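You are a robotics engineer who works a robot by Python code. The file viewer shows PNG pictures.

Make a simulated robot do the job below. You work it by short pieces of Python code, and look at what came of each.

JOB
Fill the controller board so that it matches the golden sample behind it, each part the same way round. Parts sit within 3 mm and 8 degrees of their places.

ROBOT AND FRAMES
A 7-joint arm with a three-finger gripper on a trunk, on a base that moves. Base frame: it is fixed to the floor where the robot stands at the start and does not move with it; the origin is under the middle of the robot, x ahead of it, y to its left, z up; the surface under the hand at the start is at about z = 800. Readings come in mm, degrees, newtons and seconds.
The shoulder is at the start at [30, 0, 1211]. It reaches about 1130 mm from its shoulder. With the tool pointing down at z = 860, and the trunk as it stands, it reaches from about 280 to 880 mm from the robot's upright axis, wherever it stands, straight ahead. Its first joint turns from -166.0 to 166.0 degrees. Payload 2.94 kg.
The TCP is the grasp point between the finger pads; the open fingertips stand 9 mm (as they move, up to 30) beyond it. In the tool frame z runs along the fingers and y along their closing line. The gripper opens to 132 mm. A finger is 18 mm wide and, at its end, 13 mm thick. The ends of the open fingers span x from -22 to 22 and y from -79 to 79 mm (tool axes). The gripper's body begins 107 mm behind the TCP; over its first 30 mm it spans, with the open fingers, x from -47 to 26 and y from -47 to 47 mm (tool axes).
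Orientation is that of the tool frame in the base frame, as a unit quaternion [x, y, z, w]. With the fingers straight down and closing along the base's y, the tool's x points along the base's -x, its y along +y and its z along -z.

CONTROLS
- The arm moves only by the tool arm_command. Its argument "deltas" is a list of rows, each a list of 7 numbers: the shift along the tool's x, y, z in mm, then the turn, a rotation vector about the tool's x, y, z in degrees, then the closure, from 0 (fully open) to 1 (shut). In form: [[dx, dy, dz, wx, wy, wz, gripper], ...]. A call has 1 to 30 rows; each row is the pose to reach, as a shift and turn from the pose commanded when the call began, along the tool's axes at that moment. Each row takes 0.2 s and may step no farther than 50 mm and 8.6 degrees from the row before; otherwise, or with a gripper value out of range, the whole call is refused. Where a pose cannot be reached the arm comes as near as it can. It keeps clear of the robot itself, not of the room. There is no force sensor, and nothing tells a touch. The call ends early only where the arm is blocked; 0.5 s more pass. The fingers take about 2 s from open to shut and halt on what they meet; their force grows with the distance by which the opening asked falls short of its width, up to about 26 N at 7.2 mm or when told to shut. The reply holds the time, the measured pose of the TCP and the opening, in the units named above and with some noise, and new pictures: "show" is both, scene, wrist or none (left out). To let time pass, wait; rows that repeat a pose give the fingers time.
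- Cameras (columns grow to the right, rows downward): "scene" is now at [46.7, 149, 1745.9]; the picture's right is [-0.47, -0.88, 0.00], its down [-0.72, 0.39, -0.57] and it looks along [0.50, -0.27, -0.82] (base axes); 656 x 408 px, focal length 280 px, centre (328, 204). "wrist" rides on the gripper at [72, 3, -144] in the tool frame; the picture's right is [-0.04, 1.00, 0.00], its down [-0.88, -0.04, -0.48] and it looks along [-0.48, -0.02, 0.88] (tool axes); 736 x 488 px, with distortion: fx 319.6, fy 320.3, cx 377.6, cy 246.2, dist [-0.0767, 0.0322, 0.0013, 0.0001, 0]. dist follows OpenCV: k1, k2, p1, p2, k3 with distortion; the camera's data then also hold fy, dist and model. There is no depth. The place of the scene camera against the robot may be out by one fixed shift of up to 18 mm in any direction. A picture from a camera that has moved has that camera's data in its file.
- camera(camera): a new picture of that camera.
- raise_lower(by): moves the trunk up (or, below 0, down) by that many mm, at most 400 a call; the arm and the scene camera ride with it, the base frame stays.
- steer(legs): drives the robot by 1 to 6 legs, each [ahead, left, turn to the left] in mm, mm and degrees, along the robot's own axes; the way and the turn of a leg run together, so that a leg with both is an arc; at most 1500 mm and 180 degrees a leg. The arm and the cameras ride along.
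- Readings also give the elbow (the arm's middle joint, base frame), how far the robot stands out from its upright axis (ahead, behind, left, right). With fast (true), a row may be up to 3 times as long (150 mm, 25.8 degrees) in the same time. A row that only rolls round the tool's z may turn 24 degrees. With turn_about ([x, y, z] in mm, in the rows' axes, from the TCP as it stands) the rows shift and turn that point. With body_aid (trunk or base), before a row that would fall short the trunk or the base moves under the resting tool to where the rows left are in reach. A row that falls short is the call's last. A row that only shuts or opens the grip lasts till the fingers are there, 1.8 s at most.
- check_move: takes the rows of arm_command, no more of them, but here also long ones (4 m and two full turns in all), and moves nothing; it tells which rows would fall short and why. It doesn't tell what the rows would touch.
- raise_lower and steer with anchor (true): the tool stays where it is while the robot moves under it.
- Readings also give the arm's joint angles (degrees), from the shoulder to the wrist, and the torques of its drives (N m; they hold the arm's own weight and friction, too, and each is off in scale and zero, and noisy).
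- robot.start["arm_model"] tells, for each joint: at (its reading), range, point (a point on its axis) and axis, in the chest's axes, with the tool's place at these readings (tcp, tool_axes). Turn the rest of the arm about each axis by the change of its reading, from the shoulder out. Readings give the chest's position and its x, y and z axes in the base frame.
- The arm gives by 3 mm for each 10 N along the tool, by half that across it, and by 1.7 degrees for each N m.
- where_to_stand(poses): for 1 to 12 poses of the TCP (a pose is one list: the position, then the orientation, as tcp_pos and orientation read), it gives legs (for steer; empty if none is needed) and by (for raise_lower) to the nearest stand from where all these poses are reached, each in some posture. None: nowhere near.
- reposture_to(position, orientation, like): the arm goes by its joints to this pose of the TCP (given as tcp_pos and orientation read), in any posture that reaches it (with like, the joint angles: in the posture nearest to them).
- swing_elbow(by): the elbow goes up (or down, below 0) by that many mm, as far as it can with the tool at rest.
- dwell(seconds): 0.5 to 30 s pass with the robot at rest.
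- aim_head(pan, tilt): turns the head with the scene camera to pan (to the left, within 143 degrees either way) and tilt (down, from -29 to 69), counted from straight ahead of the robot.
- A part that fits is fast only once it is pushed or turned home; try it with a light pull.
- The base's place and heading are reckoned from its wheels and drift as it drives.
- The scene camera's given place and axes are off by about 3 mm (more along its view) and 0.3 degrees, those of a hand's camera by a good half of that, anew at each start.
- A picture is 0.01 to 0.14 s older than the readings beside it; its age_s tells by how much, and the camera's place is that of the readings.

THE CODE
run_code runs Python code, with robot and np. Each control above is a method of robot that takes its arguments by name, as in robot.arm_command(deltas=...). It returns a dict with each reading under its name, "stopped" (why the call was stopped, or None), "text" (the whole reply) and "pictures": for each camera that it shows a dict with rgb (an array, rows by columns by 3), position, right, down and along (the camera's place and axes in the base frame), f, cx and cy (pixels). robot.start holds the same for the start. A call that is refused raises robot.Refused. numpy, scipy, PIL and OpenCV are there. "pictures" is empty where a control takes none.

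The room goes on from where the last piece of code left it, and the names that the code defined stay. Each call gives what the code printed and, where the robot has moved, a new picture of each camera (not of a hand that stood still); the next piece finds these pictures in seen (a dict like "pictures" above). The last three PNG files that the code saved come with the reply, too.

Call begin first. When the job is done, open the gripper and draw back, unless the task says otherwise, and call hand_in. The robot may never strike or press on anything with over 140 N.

Request:
begin()

```text
The code runs in /workdir/runs/start0.
t: 0.0
tcp_pos: [335.4, -338.3, 1116.0]
orientation: [0.0, 1.0, 0.001, -0.001]
gripper_width: 132.1
joint angles: [48.0, -2.6, 25.1, 108.5, 0.1, 49.0, -48.1]
joint torques: [0.25, -18.67, -18.36, -11.52, 0.04, 0.11, 0.1]
elbow: [104.4, -87.2, 1624.2]
trunk travel left (down, up): [-275.0, 265.0]
robot x, y, heading: [-2.9, -1.8, -0.0]
stands out: [401.0, 270.0, 270.0, 427.0]
chest position: [3.3, -2.0, 1210.0]
chest axes: [[1.0, 0.0, -0.0025], [0.0, 1.0, 0.0012], [0.0025, -0.0012, 1.0]]
head pan, tilt: [-28.2, 55.2]
at 0 s; pictures: scene, wrist
```

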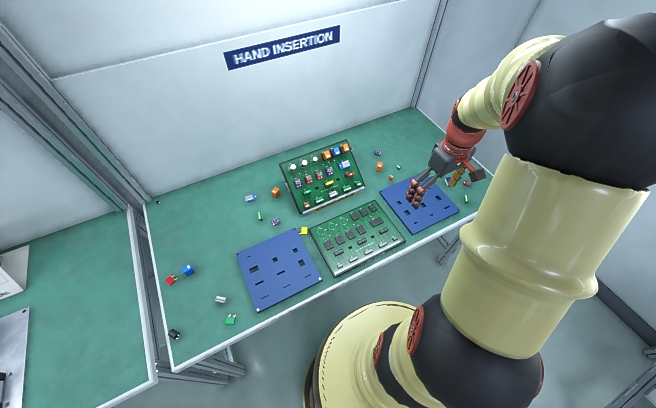

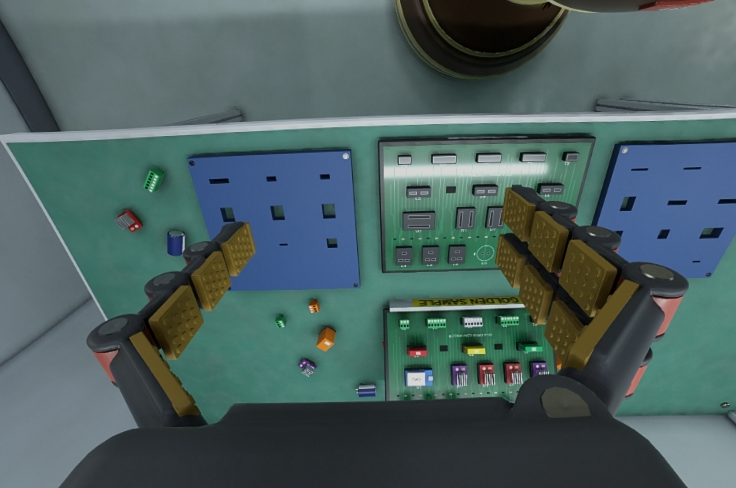

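```python
import numpy as np, cv2, json
from PIL import Image
s=robot.start
for k,v in s.items():
    if k not in('pictures',): print(k, v)
for k,p in s['pictures'].items():
    print(k,{a:b for a,b in p.items() if a!='rgb'}, p['rgb'].shape)
im=Image.fromarray(s['pictures']['scene']['rgb']).crop((130,100,510,380)).resize((1520,1120),Image.LANCZOS); im.save('a.png')
im=Image.fromarray(s['pictures']['wrist']['rgb']).resize((1472,976),Image.LANCZOS); im.save('b.png')
print([m for m in dir(robot) if not m.startswith('_')])
```

```text
stopped None
text t: 0.0
tcp_pos: [335.4, -338.3, 1116.0]
orientation: [0.0, 1.0, 0.001, -0.001]
gripper_width: 132.1
joint angles: [48.0, -2.6, 25.1, 108.5, 0.1, 49.0, -48.1]
joint torques: [0.25, -18.67, -18.36, -11.52, 0.04, 0.11, 0.1]
elbow: [104.4, -87.2, 1624.2]
trunk travel left (down, up): [-275.0, 265.0]
robot x, y, heading: [-2.9, -1.8, -0.0]
stands out: [401.0, 270.0, 270.0, 427.0]
chest position: [3.3, -2.0, 1210.0]
chest axes: [[1.0, 0.0, -0.0025], [0.0, 1.0, 0.0012], [0.0025, -0.0012, 1.0]]
head pan, tilt: [-28.2, 55.2]
t 0.0
tcp_pos [335.4, -338.3, 1116.0]
orientation [0.0, 1.0, 0.001, -0.001]
gripper_width 132.1
joint angles [48.0, -2.6, 25.1, 108.5, 0.1, 49.0, -48.1]
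joint torques [0.25, -18.67, -18.36, -11.52, 0.04, 0.11, 0.1]
elbow [104.4, -87.2, 1624.2]
trunk travel left (down, up) [-275.0, 265.0]
robot x, y, heading [-2.9, -1.8, -0.0]
stands out [401.0, 270.0, 270.0, 427.0]
chest position [3.3, -2.0, 1210.0]
chest axes [[1.0, 0.0, -0.0025], [0.0, 1.0, 0.0012], [0.0025, -0.0012, 1.0]]
head pan, tilt [-28.2, 55.2]
arm_model {'at': [48.05, -2.57, 25.06, 108.46, 0.06, 48.99, -48.09], 'range': [[-164.0, 164.0], [-84.0, 118.0], [-26.0, 95.0], [2.0, 147.0], [-164.0, 164.0], [-115.0, 115.0], [-172.0, 172.0]], 'point': [[27.5, 1.3, -176.9], [27.0, 1.5, 1.1], [19.8, 9.2, 224.5], [102.2, -82.8, 415.5], [187.2, -177.3, 360.6], [329.4, -335.2, 177.2], [329.7, -335.3, 107.2]], 'axis': [[0.0025, -0.0012, -1.0], [0.7437, 0.6685, 0.001], [0.7437, 0.6685, 0.001], [0.7437, 0.6685, 0.001], [0.5066, -0.5625, -0.6535], [0.7442, 0.668, 0.0018], [0.0038, -0.0015, -1.0]], 'slides': [False, False, False, False, False, False, False], 'tcp': [330.5, -335.6, -90.8], 'tool_axes': [[-1.0, 0.0, -0.0038], [0.0, 1.0, -0.0015], [0.0038, -0.0015, -1.0]]}
scene {'position': array([  46.7,  149. , 1745.9]), 'right': array([-4.731e-01, -8.810e-01,  1.000e-04]), 'down': array([-0.7249,  0.3893, -0.5683]), 'along': array([ 0.5006, -0.2689, -0.8228]), 'f': 280.0, 'cx': 328.0, 'cy': 204.0, 'age_s': 0.047} (408, 656, 3)
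wrist {'position': array([ 262.8, -336.2, 1259.9]), 'right': array([ 4.360e-02,  9.991e-01, -2.000e-04]), 'down': array([ 0.88  , -0.0383,  0.4734]), 'along': array([ 0.473 , -0.0209, -0.8808]), 'f': 319.6, 'cx': 377.6, 'cy': 246.2, 'fy': 320.3, 'dist': array([-0.0767,  0.0322,  0.0013,  0.0001,  0.    ]), 'model': 'radial', 'age_s': 0.015} (488, 736, 3)
['Refused', 'start']
at 0 s; pictures: a.png, b.png
```

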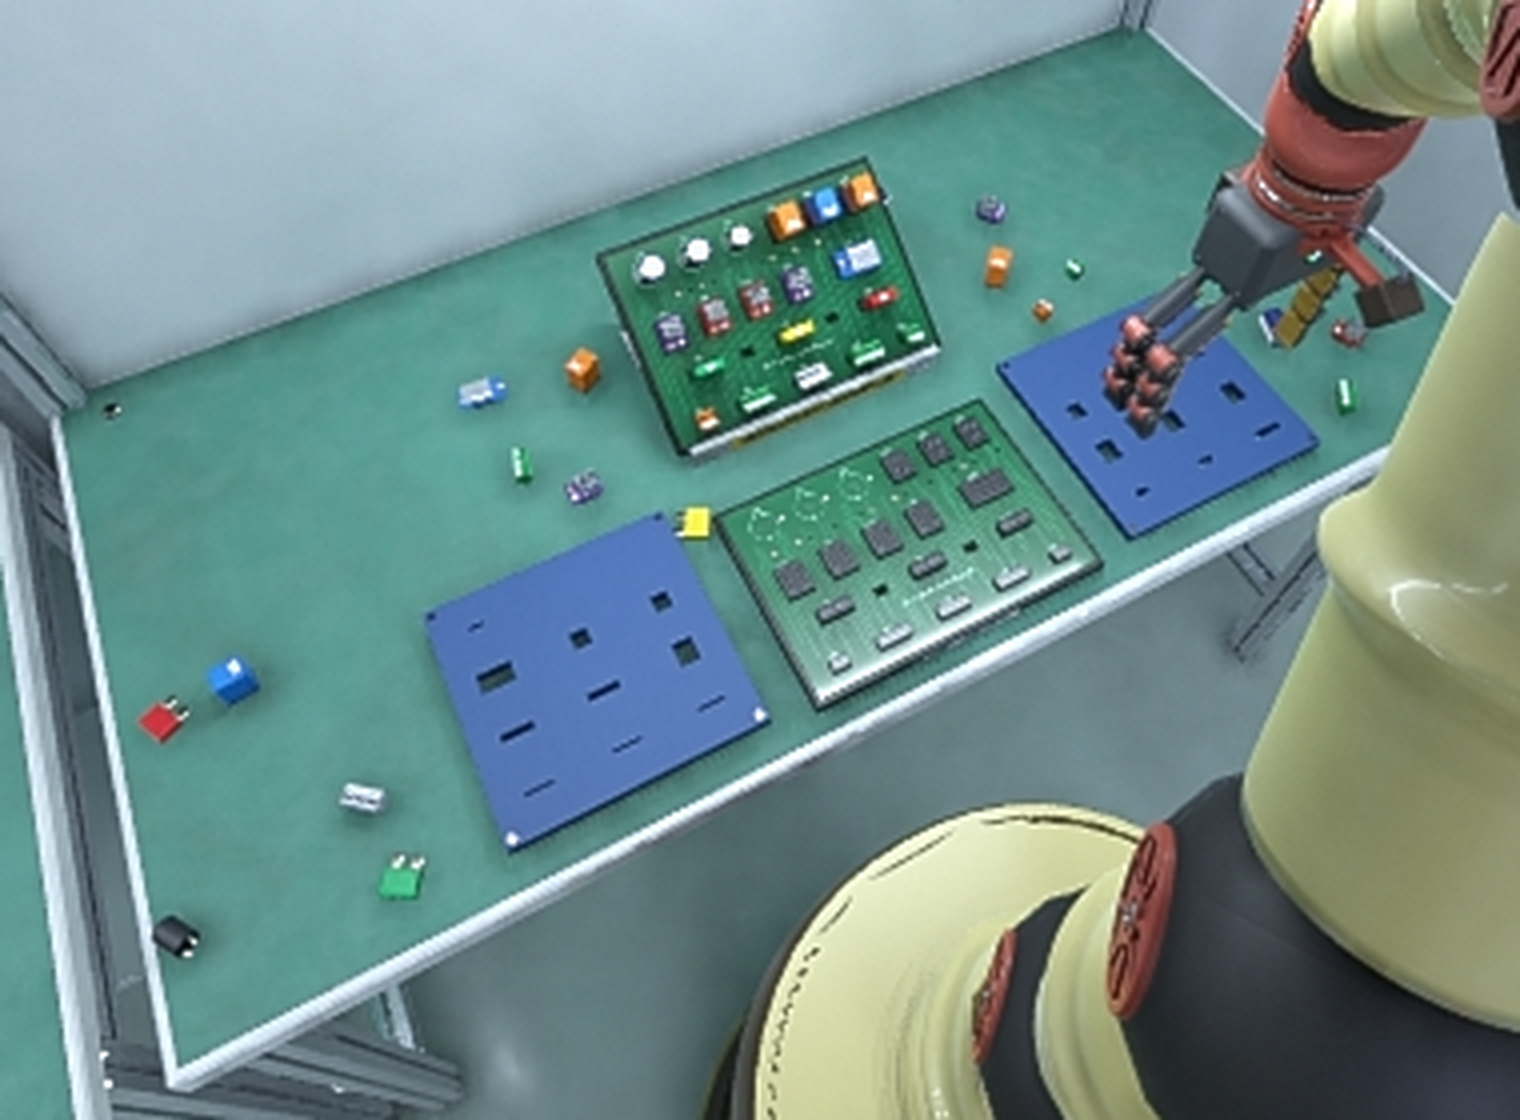

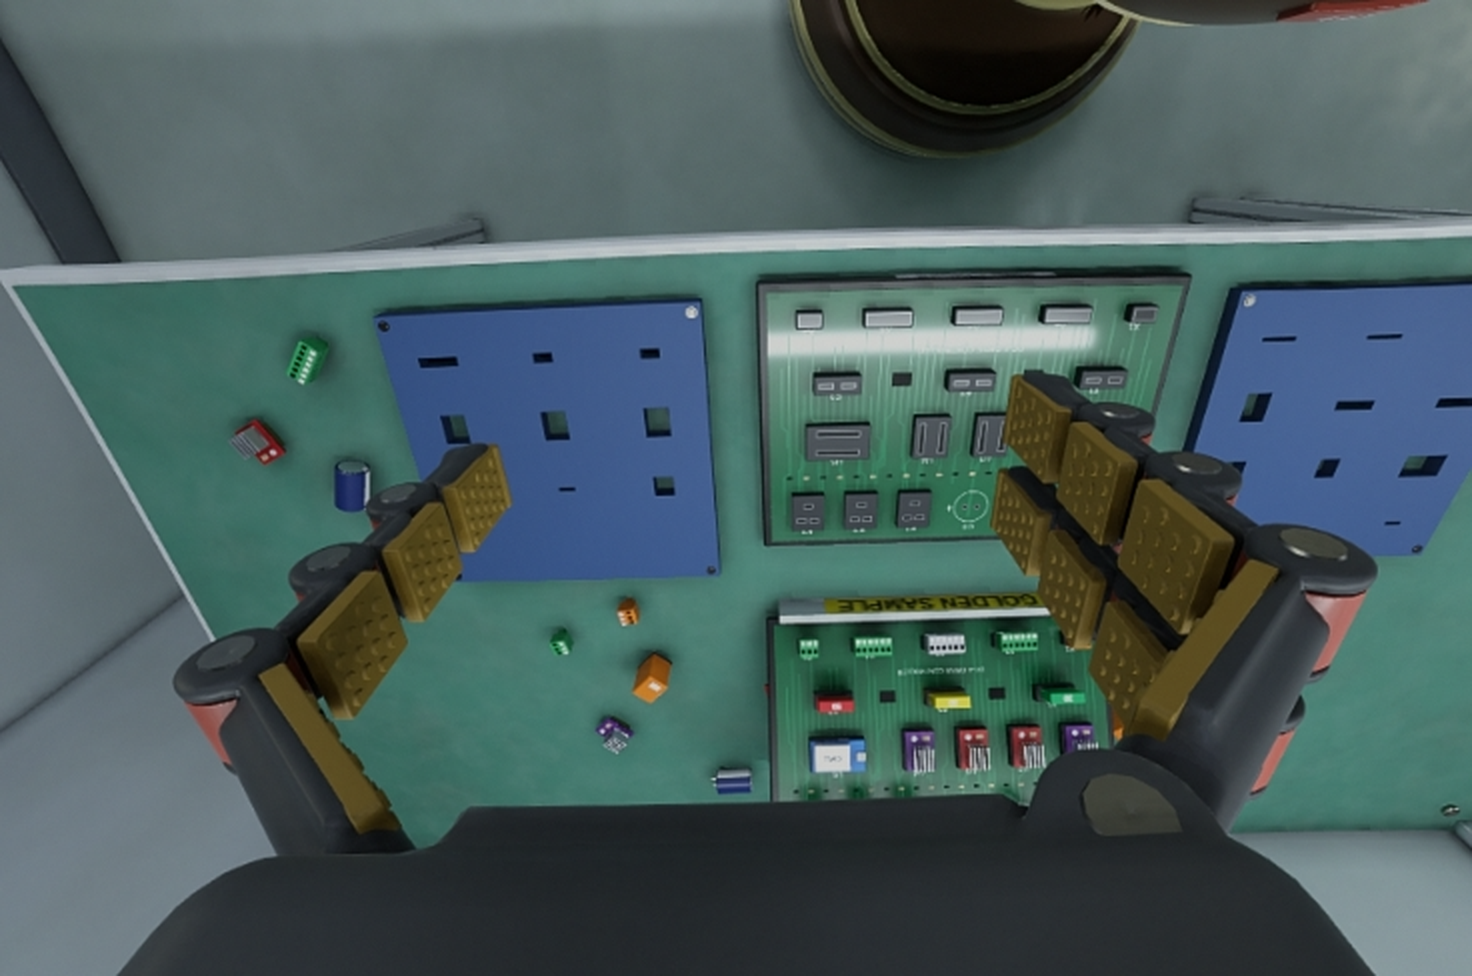

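```python
import pickle
lib = r'''
import numpy as np, cv2, time, pickle, os
from PIL import Image, ImageDraw
from scipy.spatial.transform import Rotation as Rot, Slerp
def P(x,n=1): return np.round(np.array(x,float),n).tolist()
class St: pass
S=St()
def upd(r):
    S.r=r; S.p=np.array(r['tcp_pos'],float); S.R=Rot.from_quat(r['orientation']).as_matrix(); S.w=r['gripper_width']; S.q=np.array(r['joint angles']); S.t=r['t']
    return r
def Kof(c): return np.array([[c['f'],0,c['cx']],[0,c.get('fy',c['f']),c['cy']],[0,0,1.]])
def Dof(c): return np.array(c.get('dist',np.zeros(5)),float)
def Rof(c):
    M=np.array([c['right'],c['down'],c['along']],float).T
    u,_,v=np.linalg.svd(M); return u@v
def proj(c,X):
    X=np.atleast_2d(np.array(X,float)); Y=(X-c['position'])@Rof(c)
    x=Y[:,0]/Y[:,2]; y=Y[:,1]/Y[:,2]; k1,k2,p1,p2,k3=Dof(c); r2=x*x+y*y; f=1+k1*r2+k2*r2*r2+k3*r2**3
    xd=x*f+2*p1*x*y+p2*(r2+2*x*x); yd=y*f+p1*(r2+2*y*y)+2*p2*x*y
    K=Kof(c); return np.stack([K[0,0]*xd+K[0,2],K[1,1]*yd+K[1,2]],1)
def rays(c,uv):
    uv=np.atleast_2d(np.array(uv,float))
    n=cv2.undistortPointsIter(uv.reshape(-1,1,2),Kof(c),Dof(c),None,None,(cv2.TERM_CRITERIA_COUNT|cv2.TERM_CRITERIA_EPS,50,1e-9)).reshape(-1,2)
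    d=np.c_[n,np.ones(len(n))]@Rof(c).T
    return d/np.linalg.norm(d,axis=1,keepdims=True)
def onz(c,uv,z):
    d=rays(c,uv); t=(z-c['position'][2])/d[:,2]; return c['position']+d*t[:,None]
def tri(obs):
    A=np.zeros((3,3)); b=np.zeros(3)
    for c,uv in obs:
        d=rays(c,uv)[0]; M=np.eye(3)-np.outer(d,d); A+=M; b+=M@c['position']
    X=np.linalg.solve(A,b)
    return X,[P(proj(c,X)[0]-np.array(uv),1) for c,uv in obs]
def down(yaw=0,tilt=0,roll=0):
    """tool down; yaw about base z; tilt about tool y (positive: fingers swing to tool +x, camera looks more straight down)"""
    R0=np.diag([-1.,1,-1])
    return Rot.from_euler('z',yaw,degrees=True).as_matrix()@R0@Rot.from_euler('y',tilt,degrees=True).as_matrix()@Rot.from_euler('x',roll,degrees=True).as_matrix()
def quat(R): return Rot.from_matrix(R).as_quat().tolist()
'''
open('lib.py','w').write(lib); exec(lib)
upd(robot.start)
sc=robot.start['pictures']['scene']; wr=robot.start['pictures']['wrist']
def sz(u,v): return (130+u/4,100+v/4)
for n,uv in dict(bFL=(820,708),bFR=(1102,570),bBR=(980,400),bBL=(716,518),gFL=(685,458),gFR=(940,350),blkcap=(175,935),redf=(160,722),blue=(233,680),white=(362,797),greenf=(402,880),cpu=(480,392),orange=(582,370),gt=(520,465),purp=(583,487),yel=(695,522),purp2=(990,208),or2=(998,268),gt2=(1073,268),ot=(1043,310),cap=(1270,325),red=(1347,330),gt3=(1345,395),tFL=(175,1085),tBL=(62,412),tBR=(1140,35)).items():
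    print(n,P(onz(sc,sz(*uv),805)[0]))
for n,uv in dict(bFL=(1190,272),bFR=(758,282),bBR=(765,545)).items(): print(n,P(onz(wr,np.array(uv)/2,805)[0]))
```

```text
bFL [337.2, -34.6, 805.0]
bFR [328.7, -330.6, 805.0]
bBR [545.1, -338.8, 805.0]
bBL [548.8, -37.9, 805.0]
gFL [624.8, -40.7, 805.0]
gFR [619.9, -337.7, 805.0]
blkcap [415.1, 492.7, 805.0]
redf [594.6, 470.8, 805.0]
blue [603.2, 407.2, 805.0]
white [450.1, 335.8, 805.0]
greenf [371.3, 326.0, 805.0]
cpu [798.8, 112.0, 805.0]
orange [775.3, 8.1, 805.0]
gt [694.7, 106.9, 805.0]
purp [641.5, 61.5, 805.0]
yel [554.4, -18.2, 805.0]
purp2 [770.3, -502.9, 805.0]
or2 [687.7, -458.0, 805.0]
gt2 [647.8, -532.3, 805.0]
ot [613.4, -466.7, 805.0]
cap [479.9, -670.7, 805.0]
red [435.4, -739.0, 805.0]
gt3 [371.8, -675.0, 805.0]
tFL [312.4, 512.4, 805.0]
tBL [977.0, 497.4, 805.0]
tBR [943.9, -860.1, 805.0]
bFL [344.6, -34.0, 805.0]
bFR [342.3, -337.8, 805.0]
bBR [557.8, -340.9, 805.0]
at 0 s; pictures: none, as the robot has not moved
```

```python
lib2 = r'''
def rows_for(p0,R0,way,g0,step=35,astep=7):
    rows=[]; pa,Ra,ga=p0,R0,g0
    for (pb,Rb,gb) in way:
        pb=np.array(pb,float); rv=Rot.from_matrix(Ra.T@Rb).as_rotvec()
        ang=np.degrees(np.linalg.norm(rv)); a_=astep
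        if ang>1 and np.degrees(np.linalg.norm(rv[:2]))<0.01*ang: a_=astep*2
        n=max(1,int(np.ceil(max(np.linalg.norm(pb-pa)/step,ang/astep))))
        for i in range(1,n+1):
            s=i/n; rows.append((pa+(pb-pa)*s, Ra@Rot.from_rotvec(rv*s).as_matrix(), ga+(gb-ga)*s))
        pa,Ra,ga=pb,Rb,gb
    return rows
def rel(p0,R0,rows):
    return [[*(R0.T@(p-p0)),*np.degrees(Rot.from_matrix(R0.T@R).as_rotvec()),float(np.clip(g,0,1))] for p,R,g in rows]
def sync(): S.cp=S.p.copy(); S.cR=S.R.copy()
def run_rows(rows,show=None,**kw):
    r=None
    while rows:
        ch=[]
        for x in rows[:30]:
            if ch and np.degrees(Rot.from_matrix(S.cR.T@x[1]).magnitude())>170: break
            ch.append(x)
        rows=rows[len(ch):]
        d=[[float(a) for a in row] for row in rel(S.cp,S.cR,ch)]
        if show and not rows: kw['show']=show
        r=upd(robot.arm_command(deltas=d,**kw))
        S.cp,S.cR,S.g=ch[-1][0].copy(),ch[-1][1].copy(),ch[-1][2]
        if r['stopped']:
            print('STOPPED:',r['stopped'],P(S.p)); sync(); raise RuntimeError('stopped')
    return r
def path(way,step=35,astep=7,show=None,**kw):
    w=[]; R=S.cR; g=S.g
    for x in way:
        if len(x)>1 and x[1] is not None: R=x[1]
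        if len(x)>2 and x[2] is not None: g=x[2]
        w.append((S.cp if x[0] is None else x[0],R,g))
    return run_rows(rows_for(S.cp,S.cR,w,S.g,step,astep),show,**kw)
def go(p=None,R=None,g=None,step=35,astep=7,show=None,**kw): return path([(p,R,g)],step,astep,show,**kw)
def err(): return P(S.p-S.cp), P(np.degrees(Rot.from_matrix(S.R@S.cR.T).as_rotvec()),2)
def st(): print('t',S.t,'p',P(S.p),'err',err(),'w',S.w,'q',P(S.q,0),'elb',S.r['elbow'])
def check(way):
    w=[];R=S.cR
    for x in way:
        if len(x)>1 and x[1] is not None: R=x[1]
        w.append((np.array(x[0],float),R,S.g))
    r=robot.check_move(deltas=[[float(a) for a in row] for row in rel(S.cp,S.cR,w)]); return r['text']
PICS={}
def snap(name,cam='wrist'):
    r=robot.camera(camera=cam); c=dict(r['pictures'][cam])
    if 'tcp_pos' in r: upd(r)
    c['tcp']=S.p.copy(); c['R']=S.R.copy(); c['w']=S.w; c['cp']=S.cp.copy(); c['cR']=S.cR.copy(); c['base']=S.r.get('robot x, y, heading')
    PICS[name]=c; os.makedirs('pics',exist_ok=True); pickle.dump(c,open('pics/%s.pkl'%name,'wb')); return c
def show(c,fn='a.png',box=None,k=2,pts=None):
    if isinstance(c,str): c=PICS[c]
    im=Image.fromarray(c['rgb'])
    if box is None: box=(0,0,im.width,im.height)
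    box=tuple(int(b) for b in box)
    im=im.crop(box); im=im.resize((int(im.width*k),int(im.height*k)),Image.BICUBIC)
    if pts is not None:
        d=ImageDraw.Draw(im)
        for u,v in proj(c,pts):
            x=(u+.5-box[0])*k; y=(v+.5-box[1])*k; d.ellipse((x-2,y-2,x+2,y+2),outline='magenta')
    if fn: im.save(fn)
    return im
CAMT=np.array([72,3,-144.]); CAMA=np.array([-0.473,-0.021,0.881])
'''
open('lib2.py','w').write(lib2); exec(lib2)
sync(); S.g=0.0
print(check([((560,-190,1050),down(0))]))
go((560,-190,1050),down(0)); st()
c=snap('g0'); print(robot.camera(camera='wrist').keys()); show(c)
```

```text
every row is in reach
t 2.9 p [560.5, -188.5, 1051.0] err ([0.5, 1.5, 1.0], [0.11, 0.11, -0.0]) w 132.1 q [20.0, 14.0, 26.0, 94.0, 0.0, 47.0, -20.0] elb [244.4, -76.0, 1574.0]
dict_keys(['stopped', 'text', 'taken', 'pictures'])
at 3 s; pictures: scene, wrist, a.png
```

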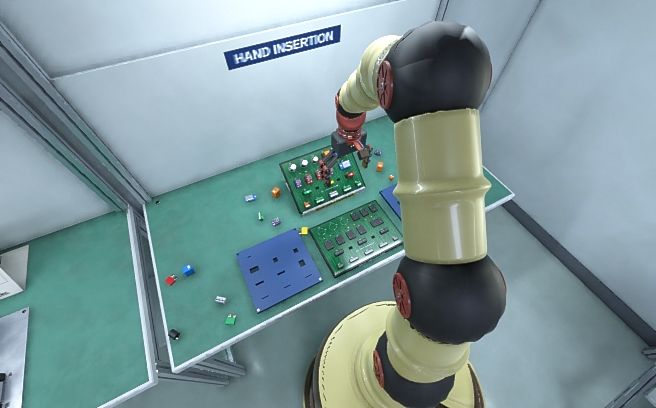

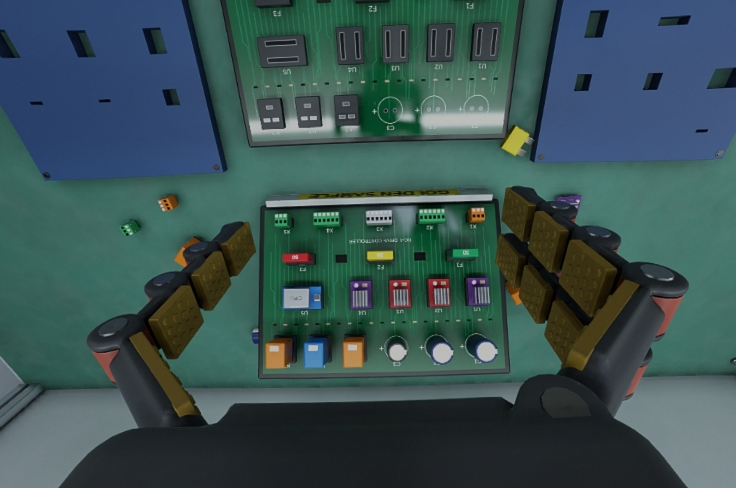

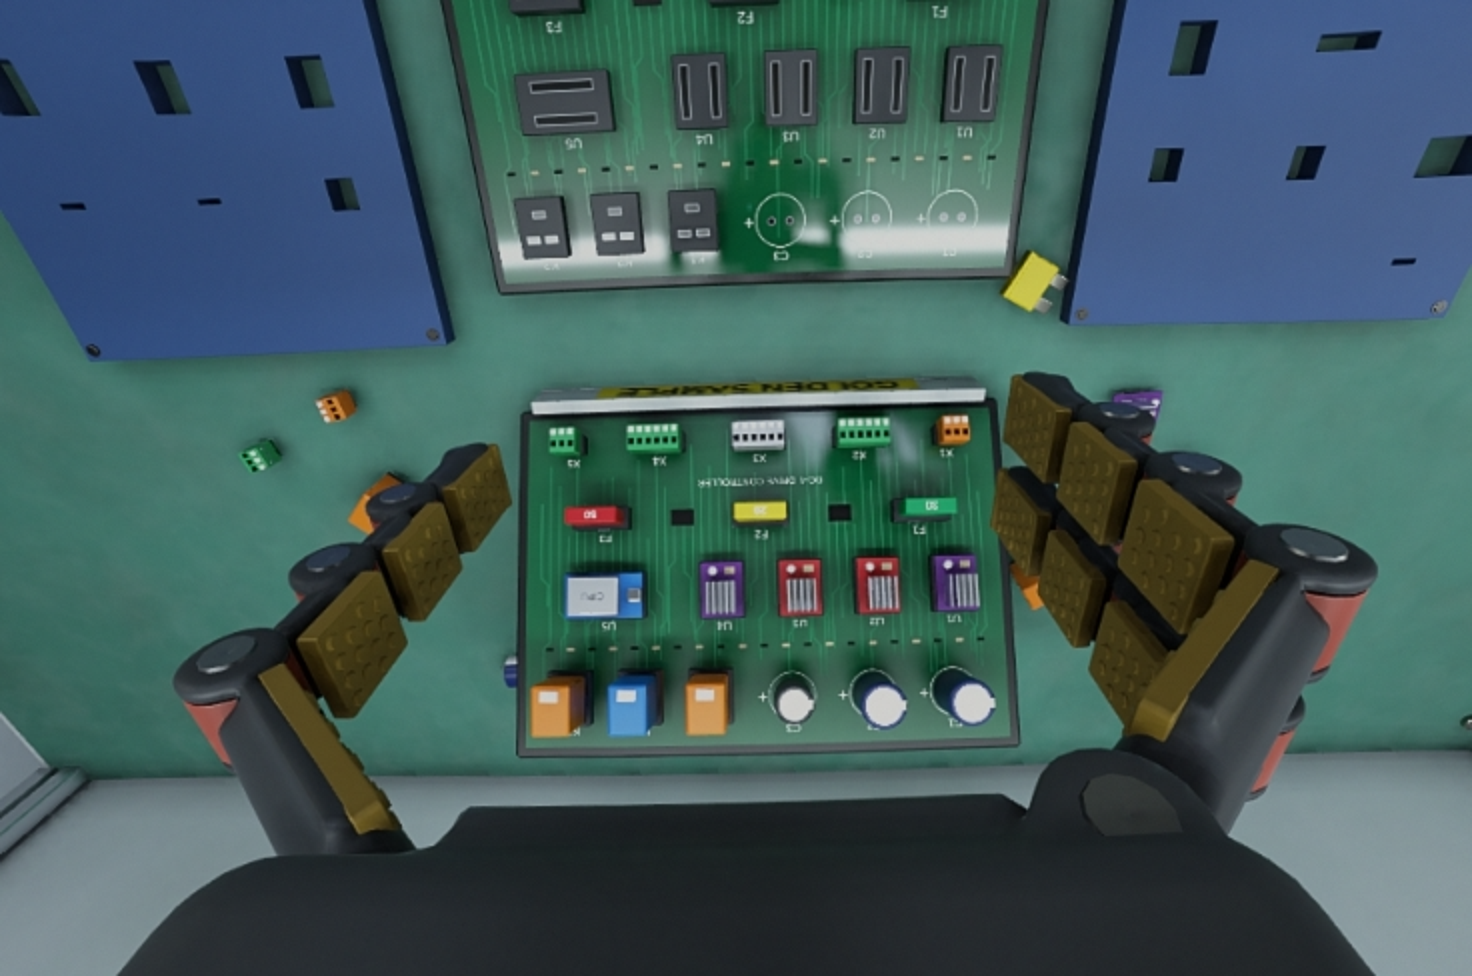

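```python
g0=PICS['g0']
h=lambda u,v:((u+.5)/2-.5,(v+.5)/2-.5)
print(tri([(g0,h(520,757)),(sc,sz(866,157))]))
print(tri([(g0,h(1019,745)),(sc,sz(597,256))]))
print(tri([(g0,h(523,411)),(wr,h(768,618))]))
print(tri([(g0,h(499,293)),(wr,h(765,545))]))
print(tri([(g0,h(432,334)),(wr,h(711,570))]))
print(tri([(g0,h(558,708)),(sc,sz(862,185))]))
print(tri([(g0,h(972,702)),(sc,sz(650,268))]))
print(tri([(g0,h(260,455)),(wr,h(560,641))]))
```

```text
(array([ 763.44316466, -321.15833257,  968.42646602]), [[0.9, -0.4], [0.2, -0.2]])
(array([802.67980061, -39.80220612, 934.79516066]), [[0.4, -3.4], [-0.1, -1.0]])
(array([ 628.96550048, -340.88936607,  812.34336601]), [[-0.4, 0.4], [0.3, -0.3]])
(array([ 554.75694893, -341.07557009,  808.50729155]), [[-0.1, 0.1], [0.1, -0.1]])
(array([ 576.44905319, -387.86421945,  810.59213913]), [[-0.3, 0.3], [0.2, -0.2]])
(array([ 729.93643925, -295.629798  ,  967.88424848]), [[-0.8, 0.8], [-0.1, 0.3]])
(array([756.64942108, -76.60278861, 942.47708643]), [[0.3, -3.3], [-0.2, -0.9]])
(array([ 652.2717283 , -534.5627353 ,  807.96161929]), [[-0.3, 0.3], [0.2, -0.3]])
at 3 s; pictures: none, as the robot has not moved
```

```python
n=np.array([-0.6,0,0.8]); up=np.array([0.8,0,0.6]); gc=np.array([715,-190,876.])
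R=down(0,-30)
print(R[:,2])
ps={'g1':gc+n*80+up*50+[0,-70,0],'g2':gc+n*80+up*50+[0,70,0],'g3':gc+n*75+up*-30+[0,70,0],'g4':gc+n*75+up*-30+[0,-70,0]}
print(ps); print(check([(p,R) for p in ps.values()]))
go((640,-230,1040),R)
for k,p in ps.items():
    go(p,R); snap(k); st()
def show180(c,fn,box=None,k=2):
    im=show(c,None,box,k).rotate(180); im.save(fn)
show180('g1','a.png',(100,0,650,410),2.6); show180('g2','b.png',(100,0,650,410),2.6); show180('g3','c.png',(100,0,650,410),2.6)
```

```text
[ 0.5        0.        -0.8660254]
{'g1': array([ 707., -260.,  970.]), 'g2': array([ 707., -120.,  970.]), 'g3': array([ 646., -120.,  918.]), 'g4': array([ 646., -260.,  918.])}
every row is in reach
t 6.2 p [707.5, -259.1, 972.1] err ([0.5, 0.9, 2.1], [0.25, 0.2, -0.05]) w 132.1 q [26.0, 20.0, 40.0, 78.0, 44.0, 18.0, -65.0] elb [294.3, -127.2, 1493.8]
t 7.5 p [706.0, -116.0, 972.7] err ([-1.0, 4.0, 2.7], [-0.3, -0.02, -0.2]) w 132.1 q [12.0, 16.0, 40.0, 88.0, 42.0, 9.0, -52.0] elb [293.9, -55.5, 1516.0]
t 9.3 p [645.6, -117.4, 918.4] err ([-0.4, 2.6, 0.4], [0.0, -0.02, -0.0]) w 132.1 q [14.0, 0.0, 69.0, 76.0, 57.0, 8.0, -69.0] elb [249.9, -52.4, 1472.9]
t 10.6 p [644.5, -259.1, 920.0] err ([-1.5, 0.9, 2.0], [0.11, -0.02, 0.03]) w 132.1 q [29.0, 7.0, 67.0, 68.0, 53.0, 18.0, -77.0] elb [253.3, -122.3, 1458.5]
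at 11 s; pictures: scene, wrist, a.png, b.png, c.png
```

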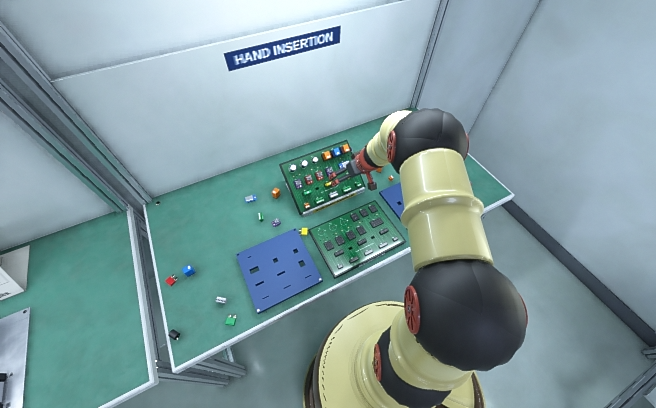

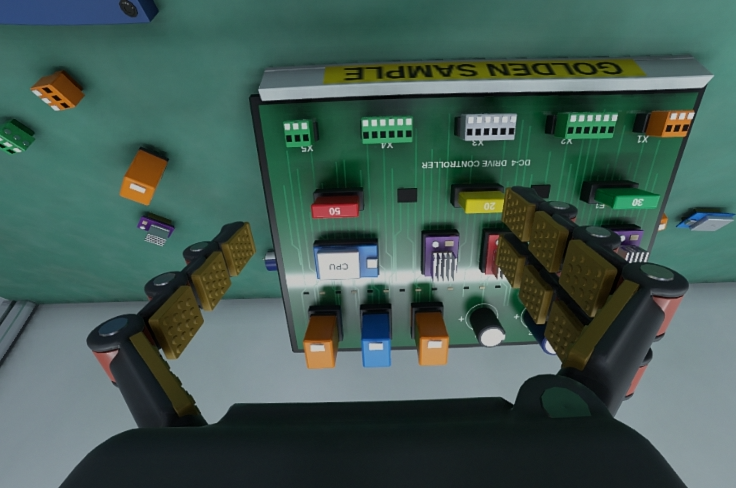

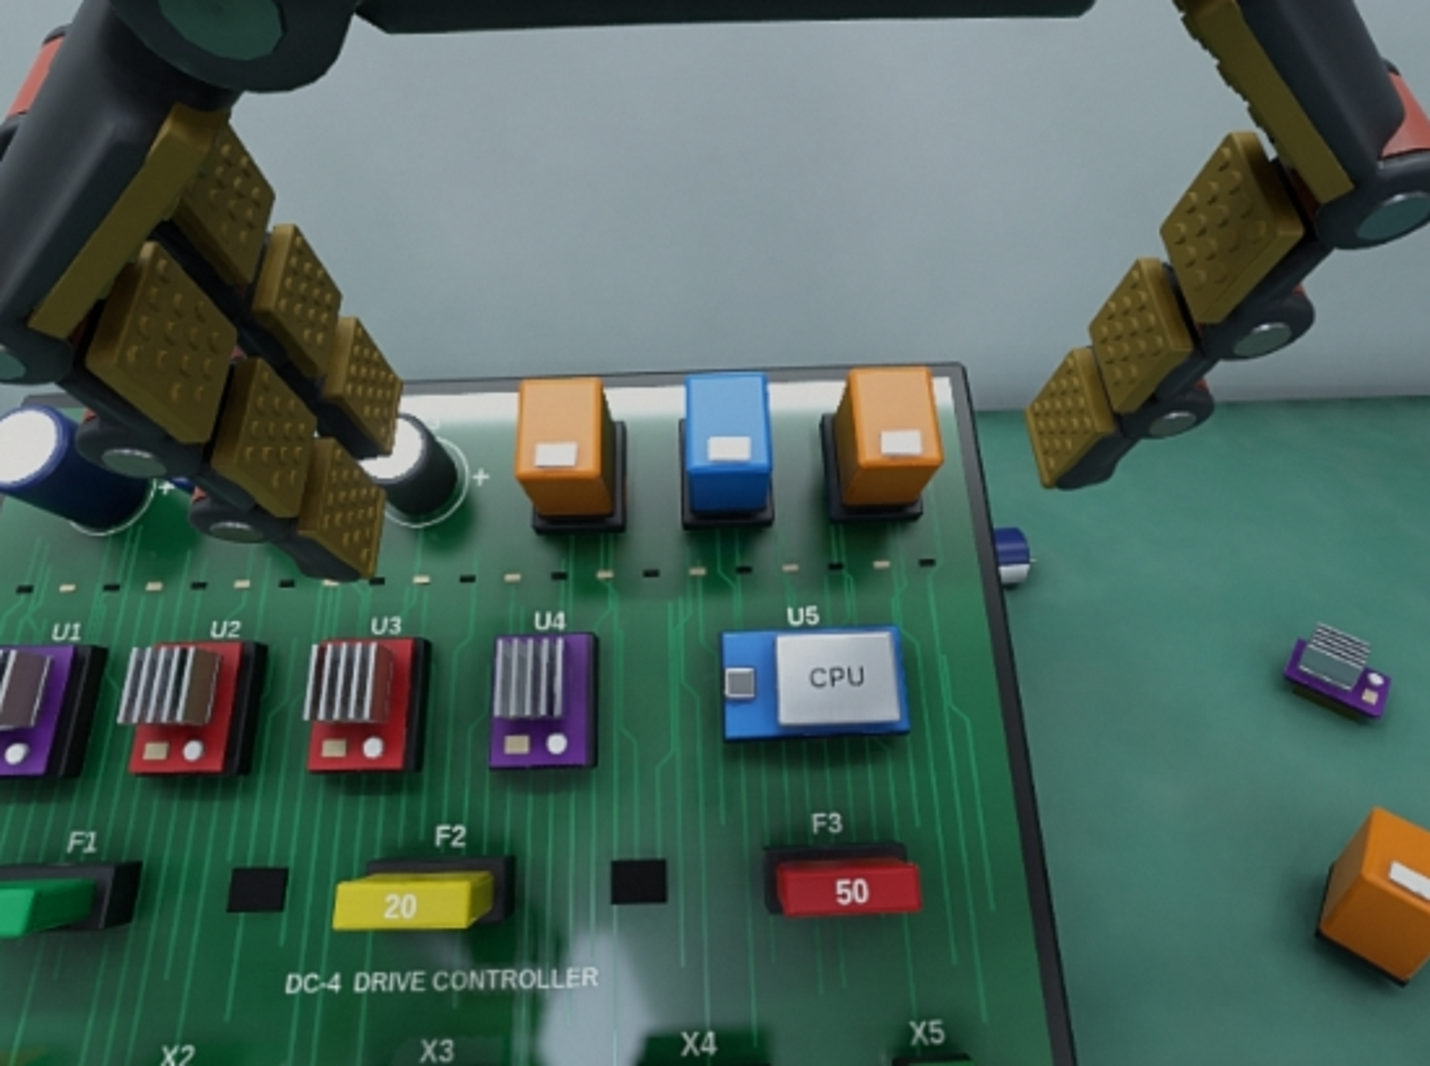

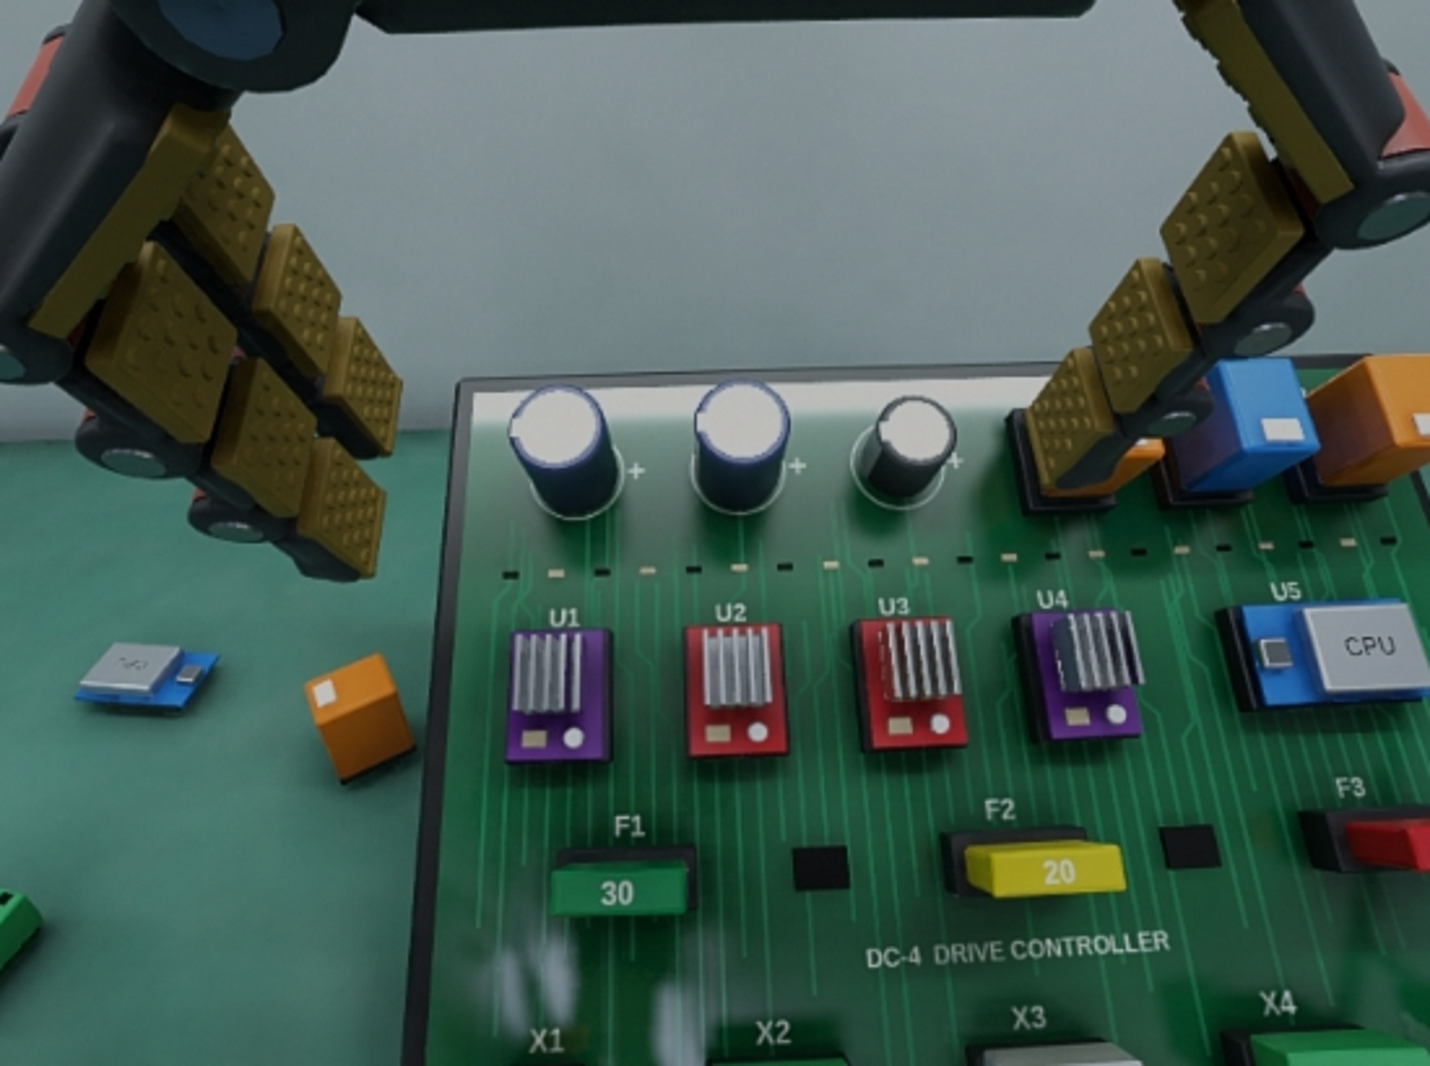

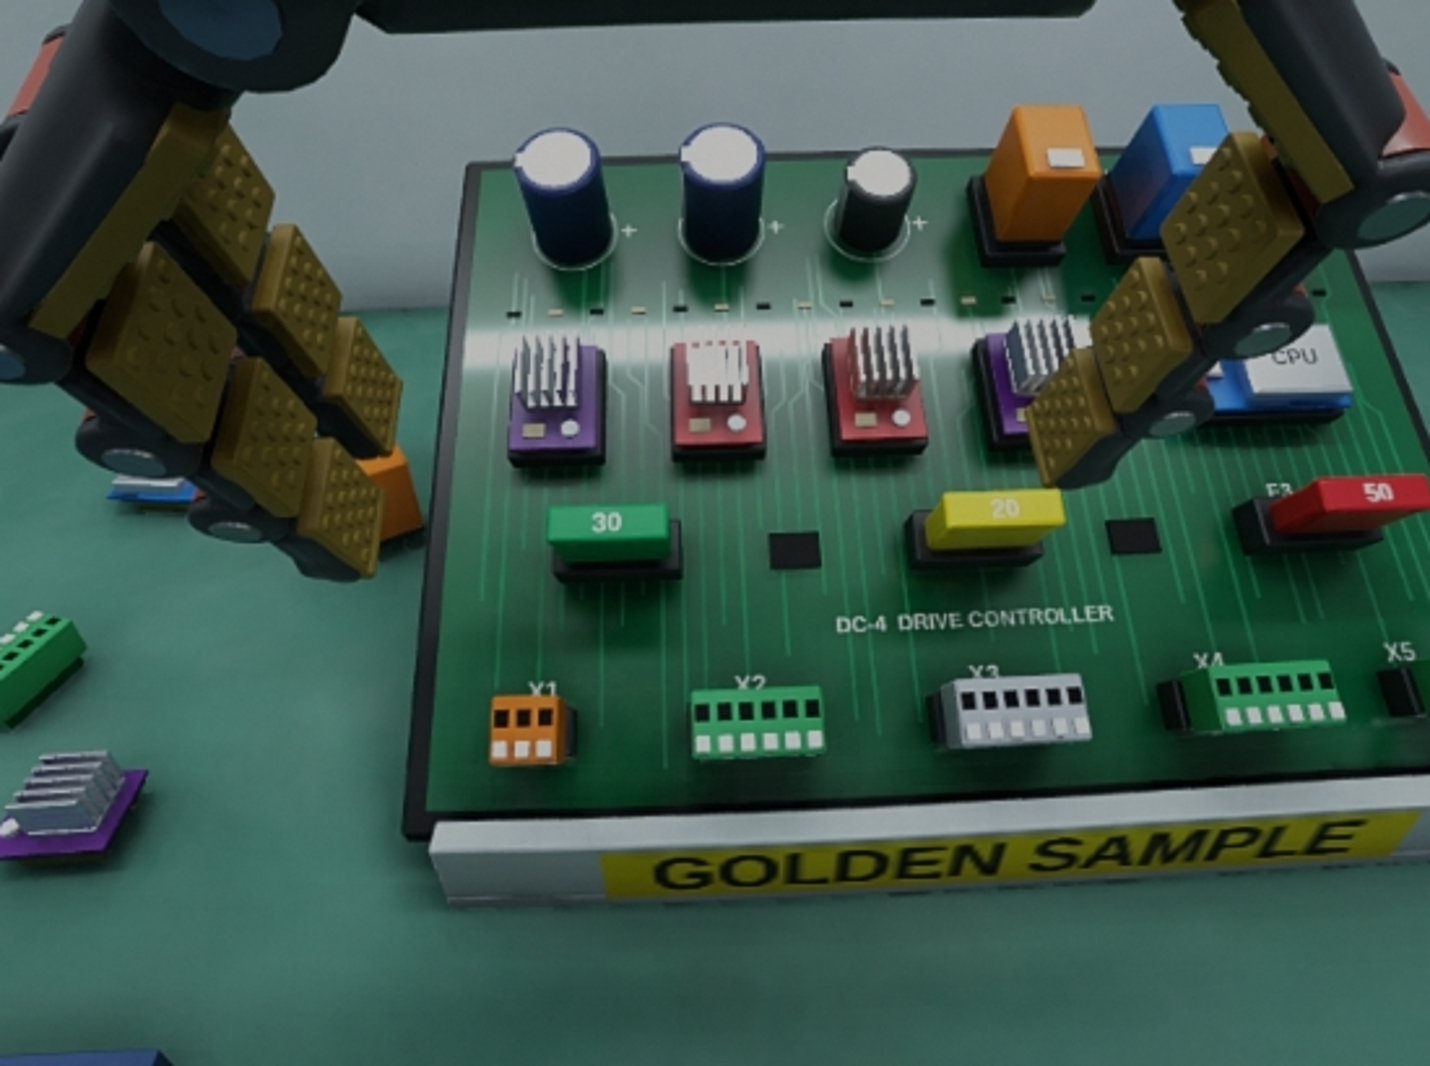

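```python
R=down(0,0)
go((560,-260,980),R)
for k,p in {'b1':(500,-260,890),'b2':(500,-115,890),'b3':(400,-115,890),'b4':(400,-260,890)}.items():
    go(p,R); robot.dwell(seconds=0.5); snap(k); st()
show180('b1','a.png',(100,0,650,410),2.2); show180('b2','b.png',(100,0,650,410),2.2); show180('b3','c.png',(100,0,650,410),2.2)
```

```text
t 14.1 p [498.0, -259.9, 891.6] err ([-2.0, 0.1, 1.6], [-0.11, -0.11, 0.23]) w 132.1 q [29.0, 18.0, 43.0, 89.0, 0.0, 30.0, -29.0] elb [280.4, -139.5, 1498.6]
t 16.7 p [499.7, -113.9, 892.2] err ([-0.3, 1.1, 2.2], [-0.23, 0.0, 0.23]) w 132.1 q [14.0, 12.0, 46.0, 96.0, -0.0, 25.0, -14.0] elb [282.6, -63.2, 1516.8]
t 18.2 p [399.2, -115.6, 890.8] err ([-0.8, -0.6, 0.8], [-0.23, -0.46, 0.23]) w 132.1 q [17.0, 3.0, 50.0, 109.0, 0.0, 18.0, -18.0] elb [231.4, -65.1, 1539.5]
t 20.8 p [399.6, -259.6, 892.0] err ([-0.4, 0.4, 2.0], [-0.11, -0.11, 0.23]) w 132.1 q [35.0, 9.0, 47.0, 100.0, 0.0, 23.0, -36.0] elb [229.4, -141.9, 1523.6]
at 21 s; pictures: scene, wrist, a.png, b.png, c.png
```

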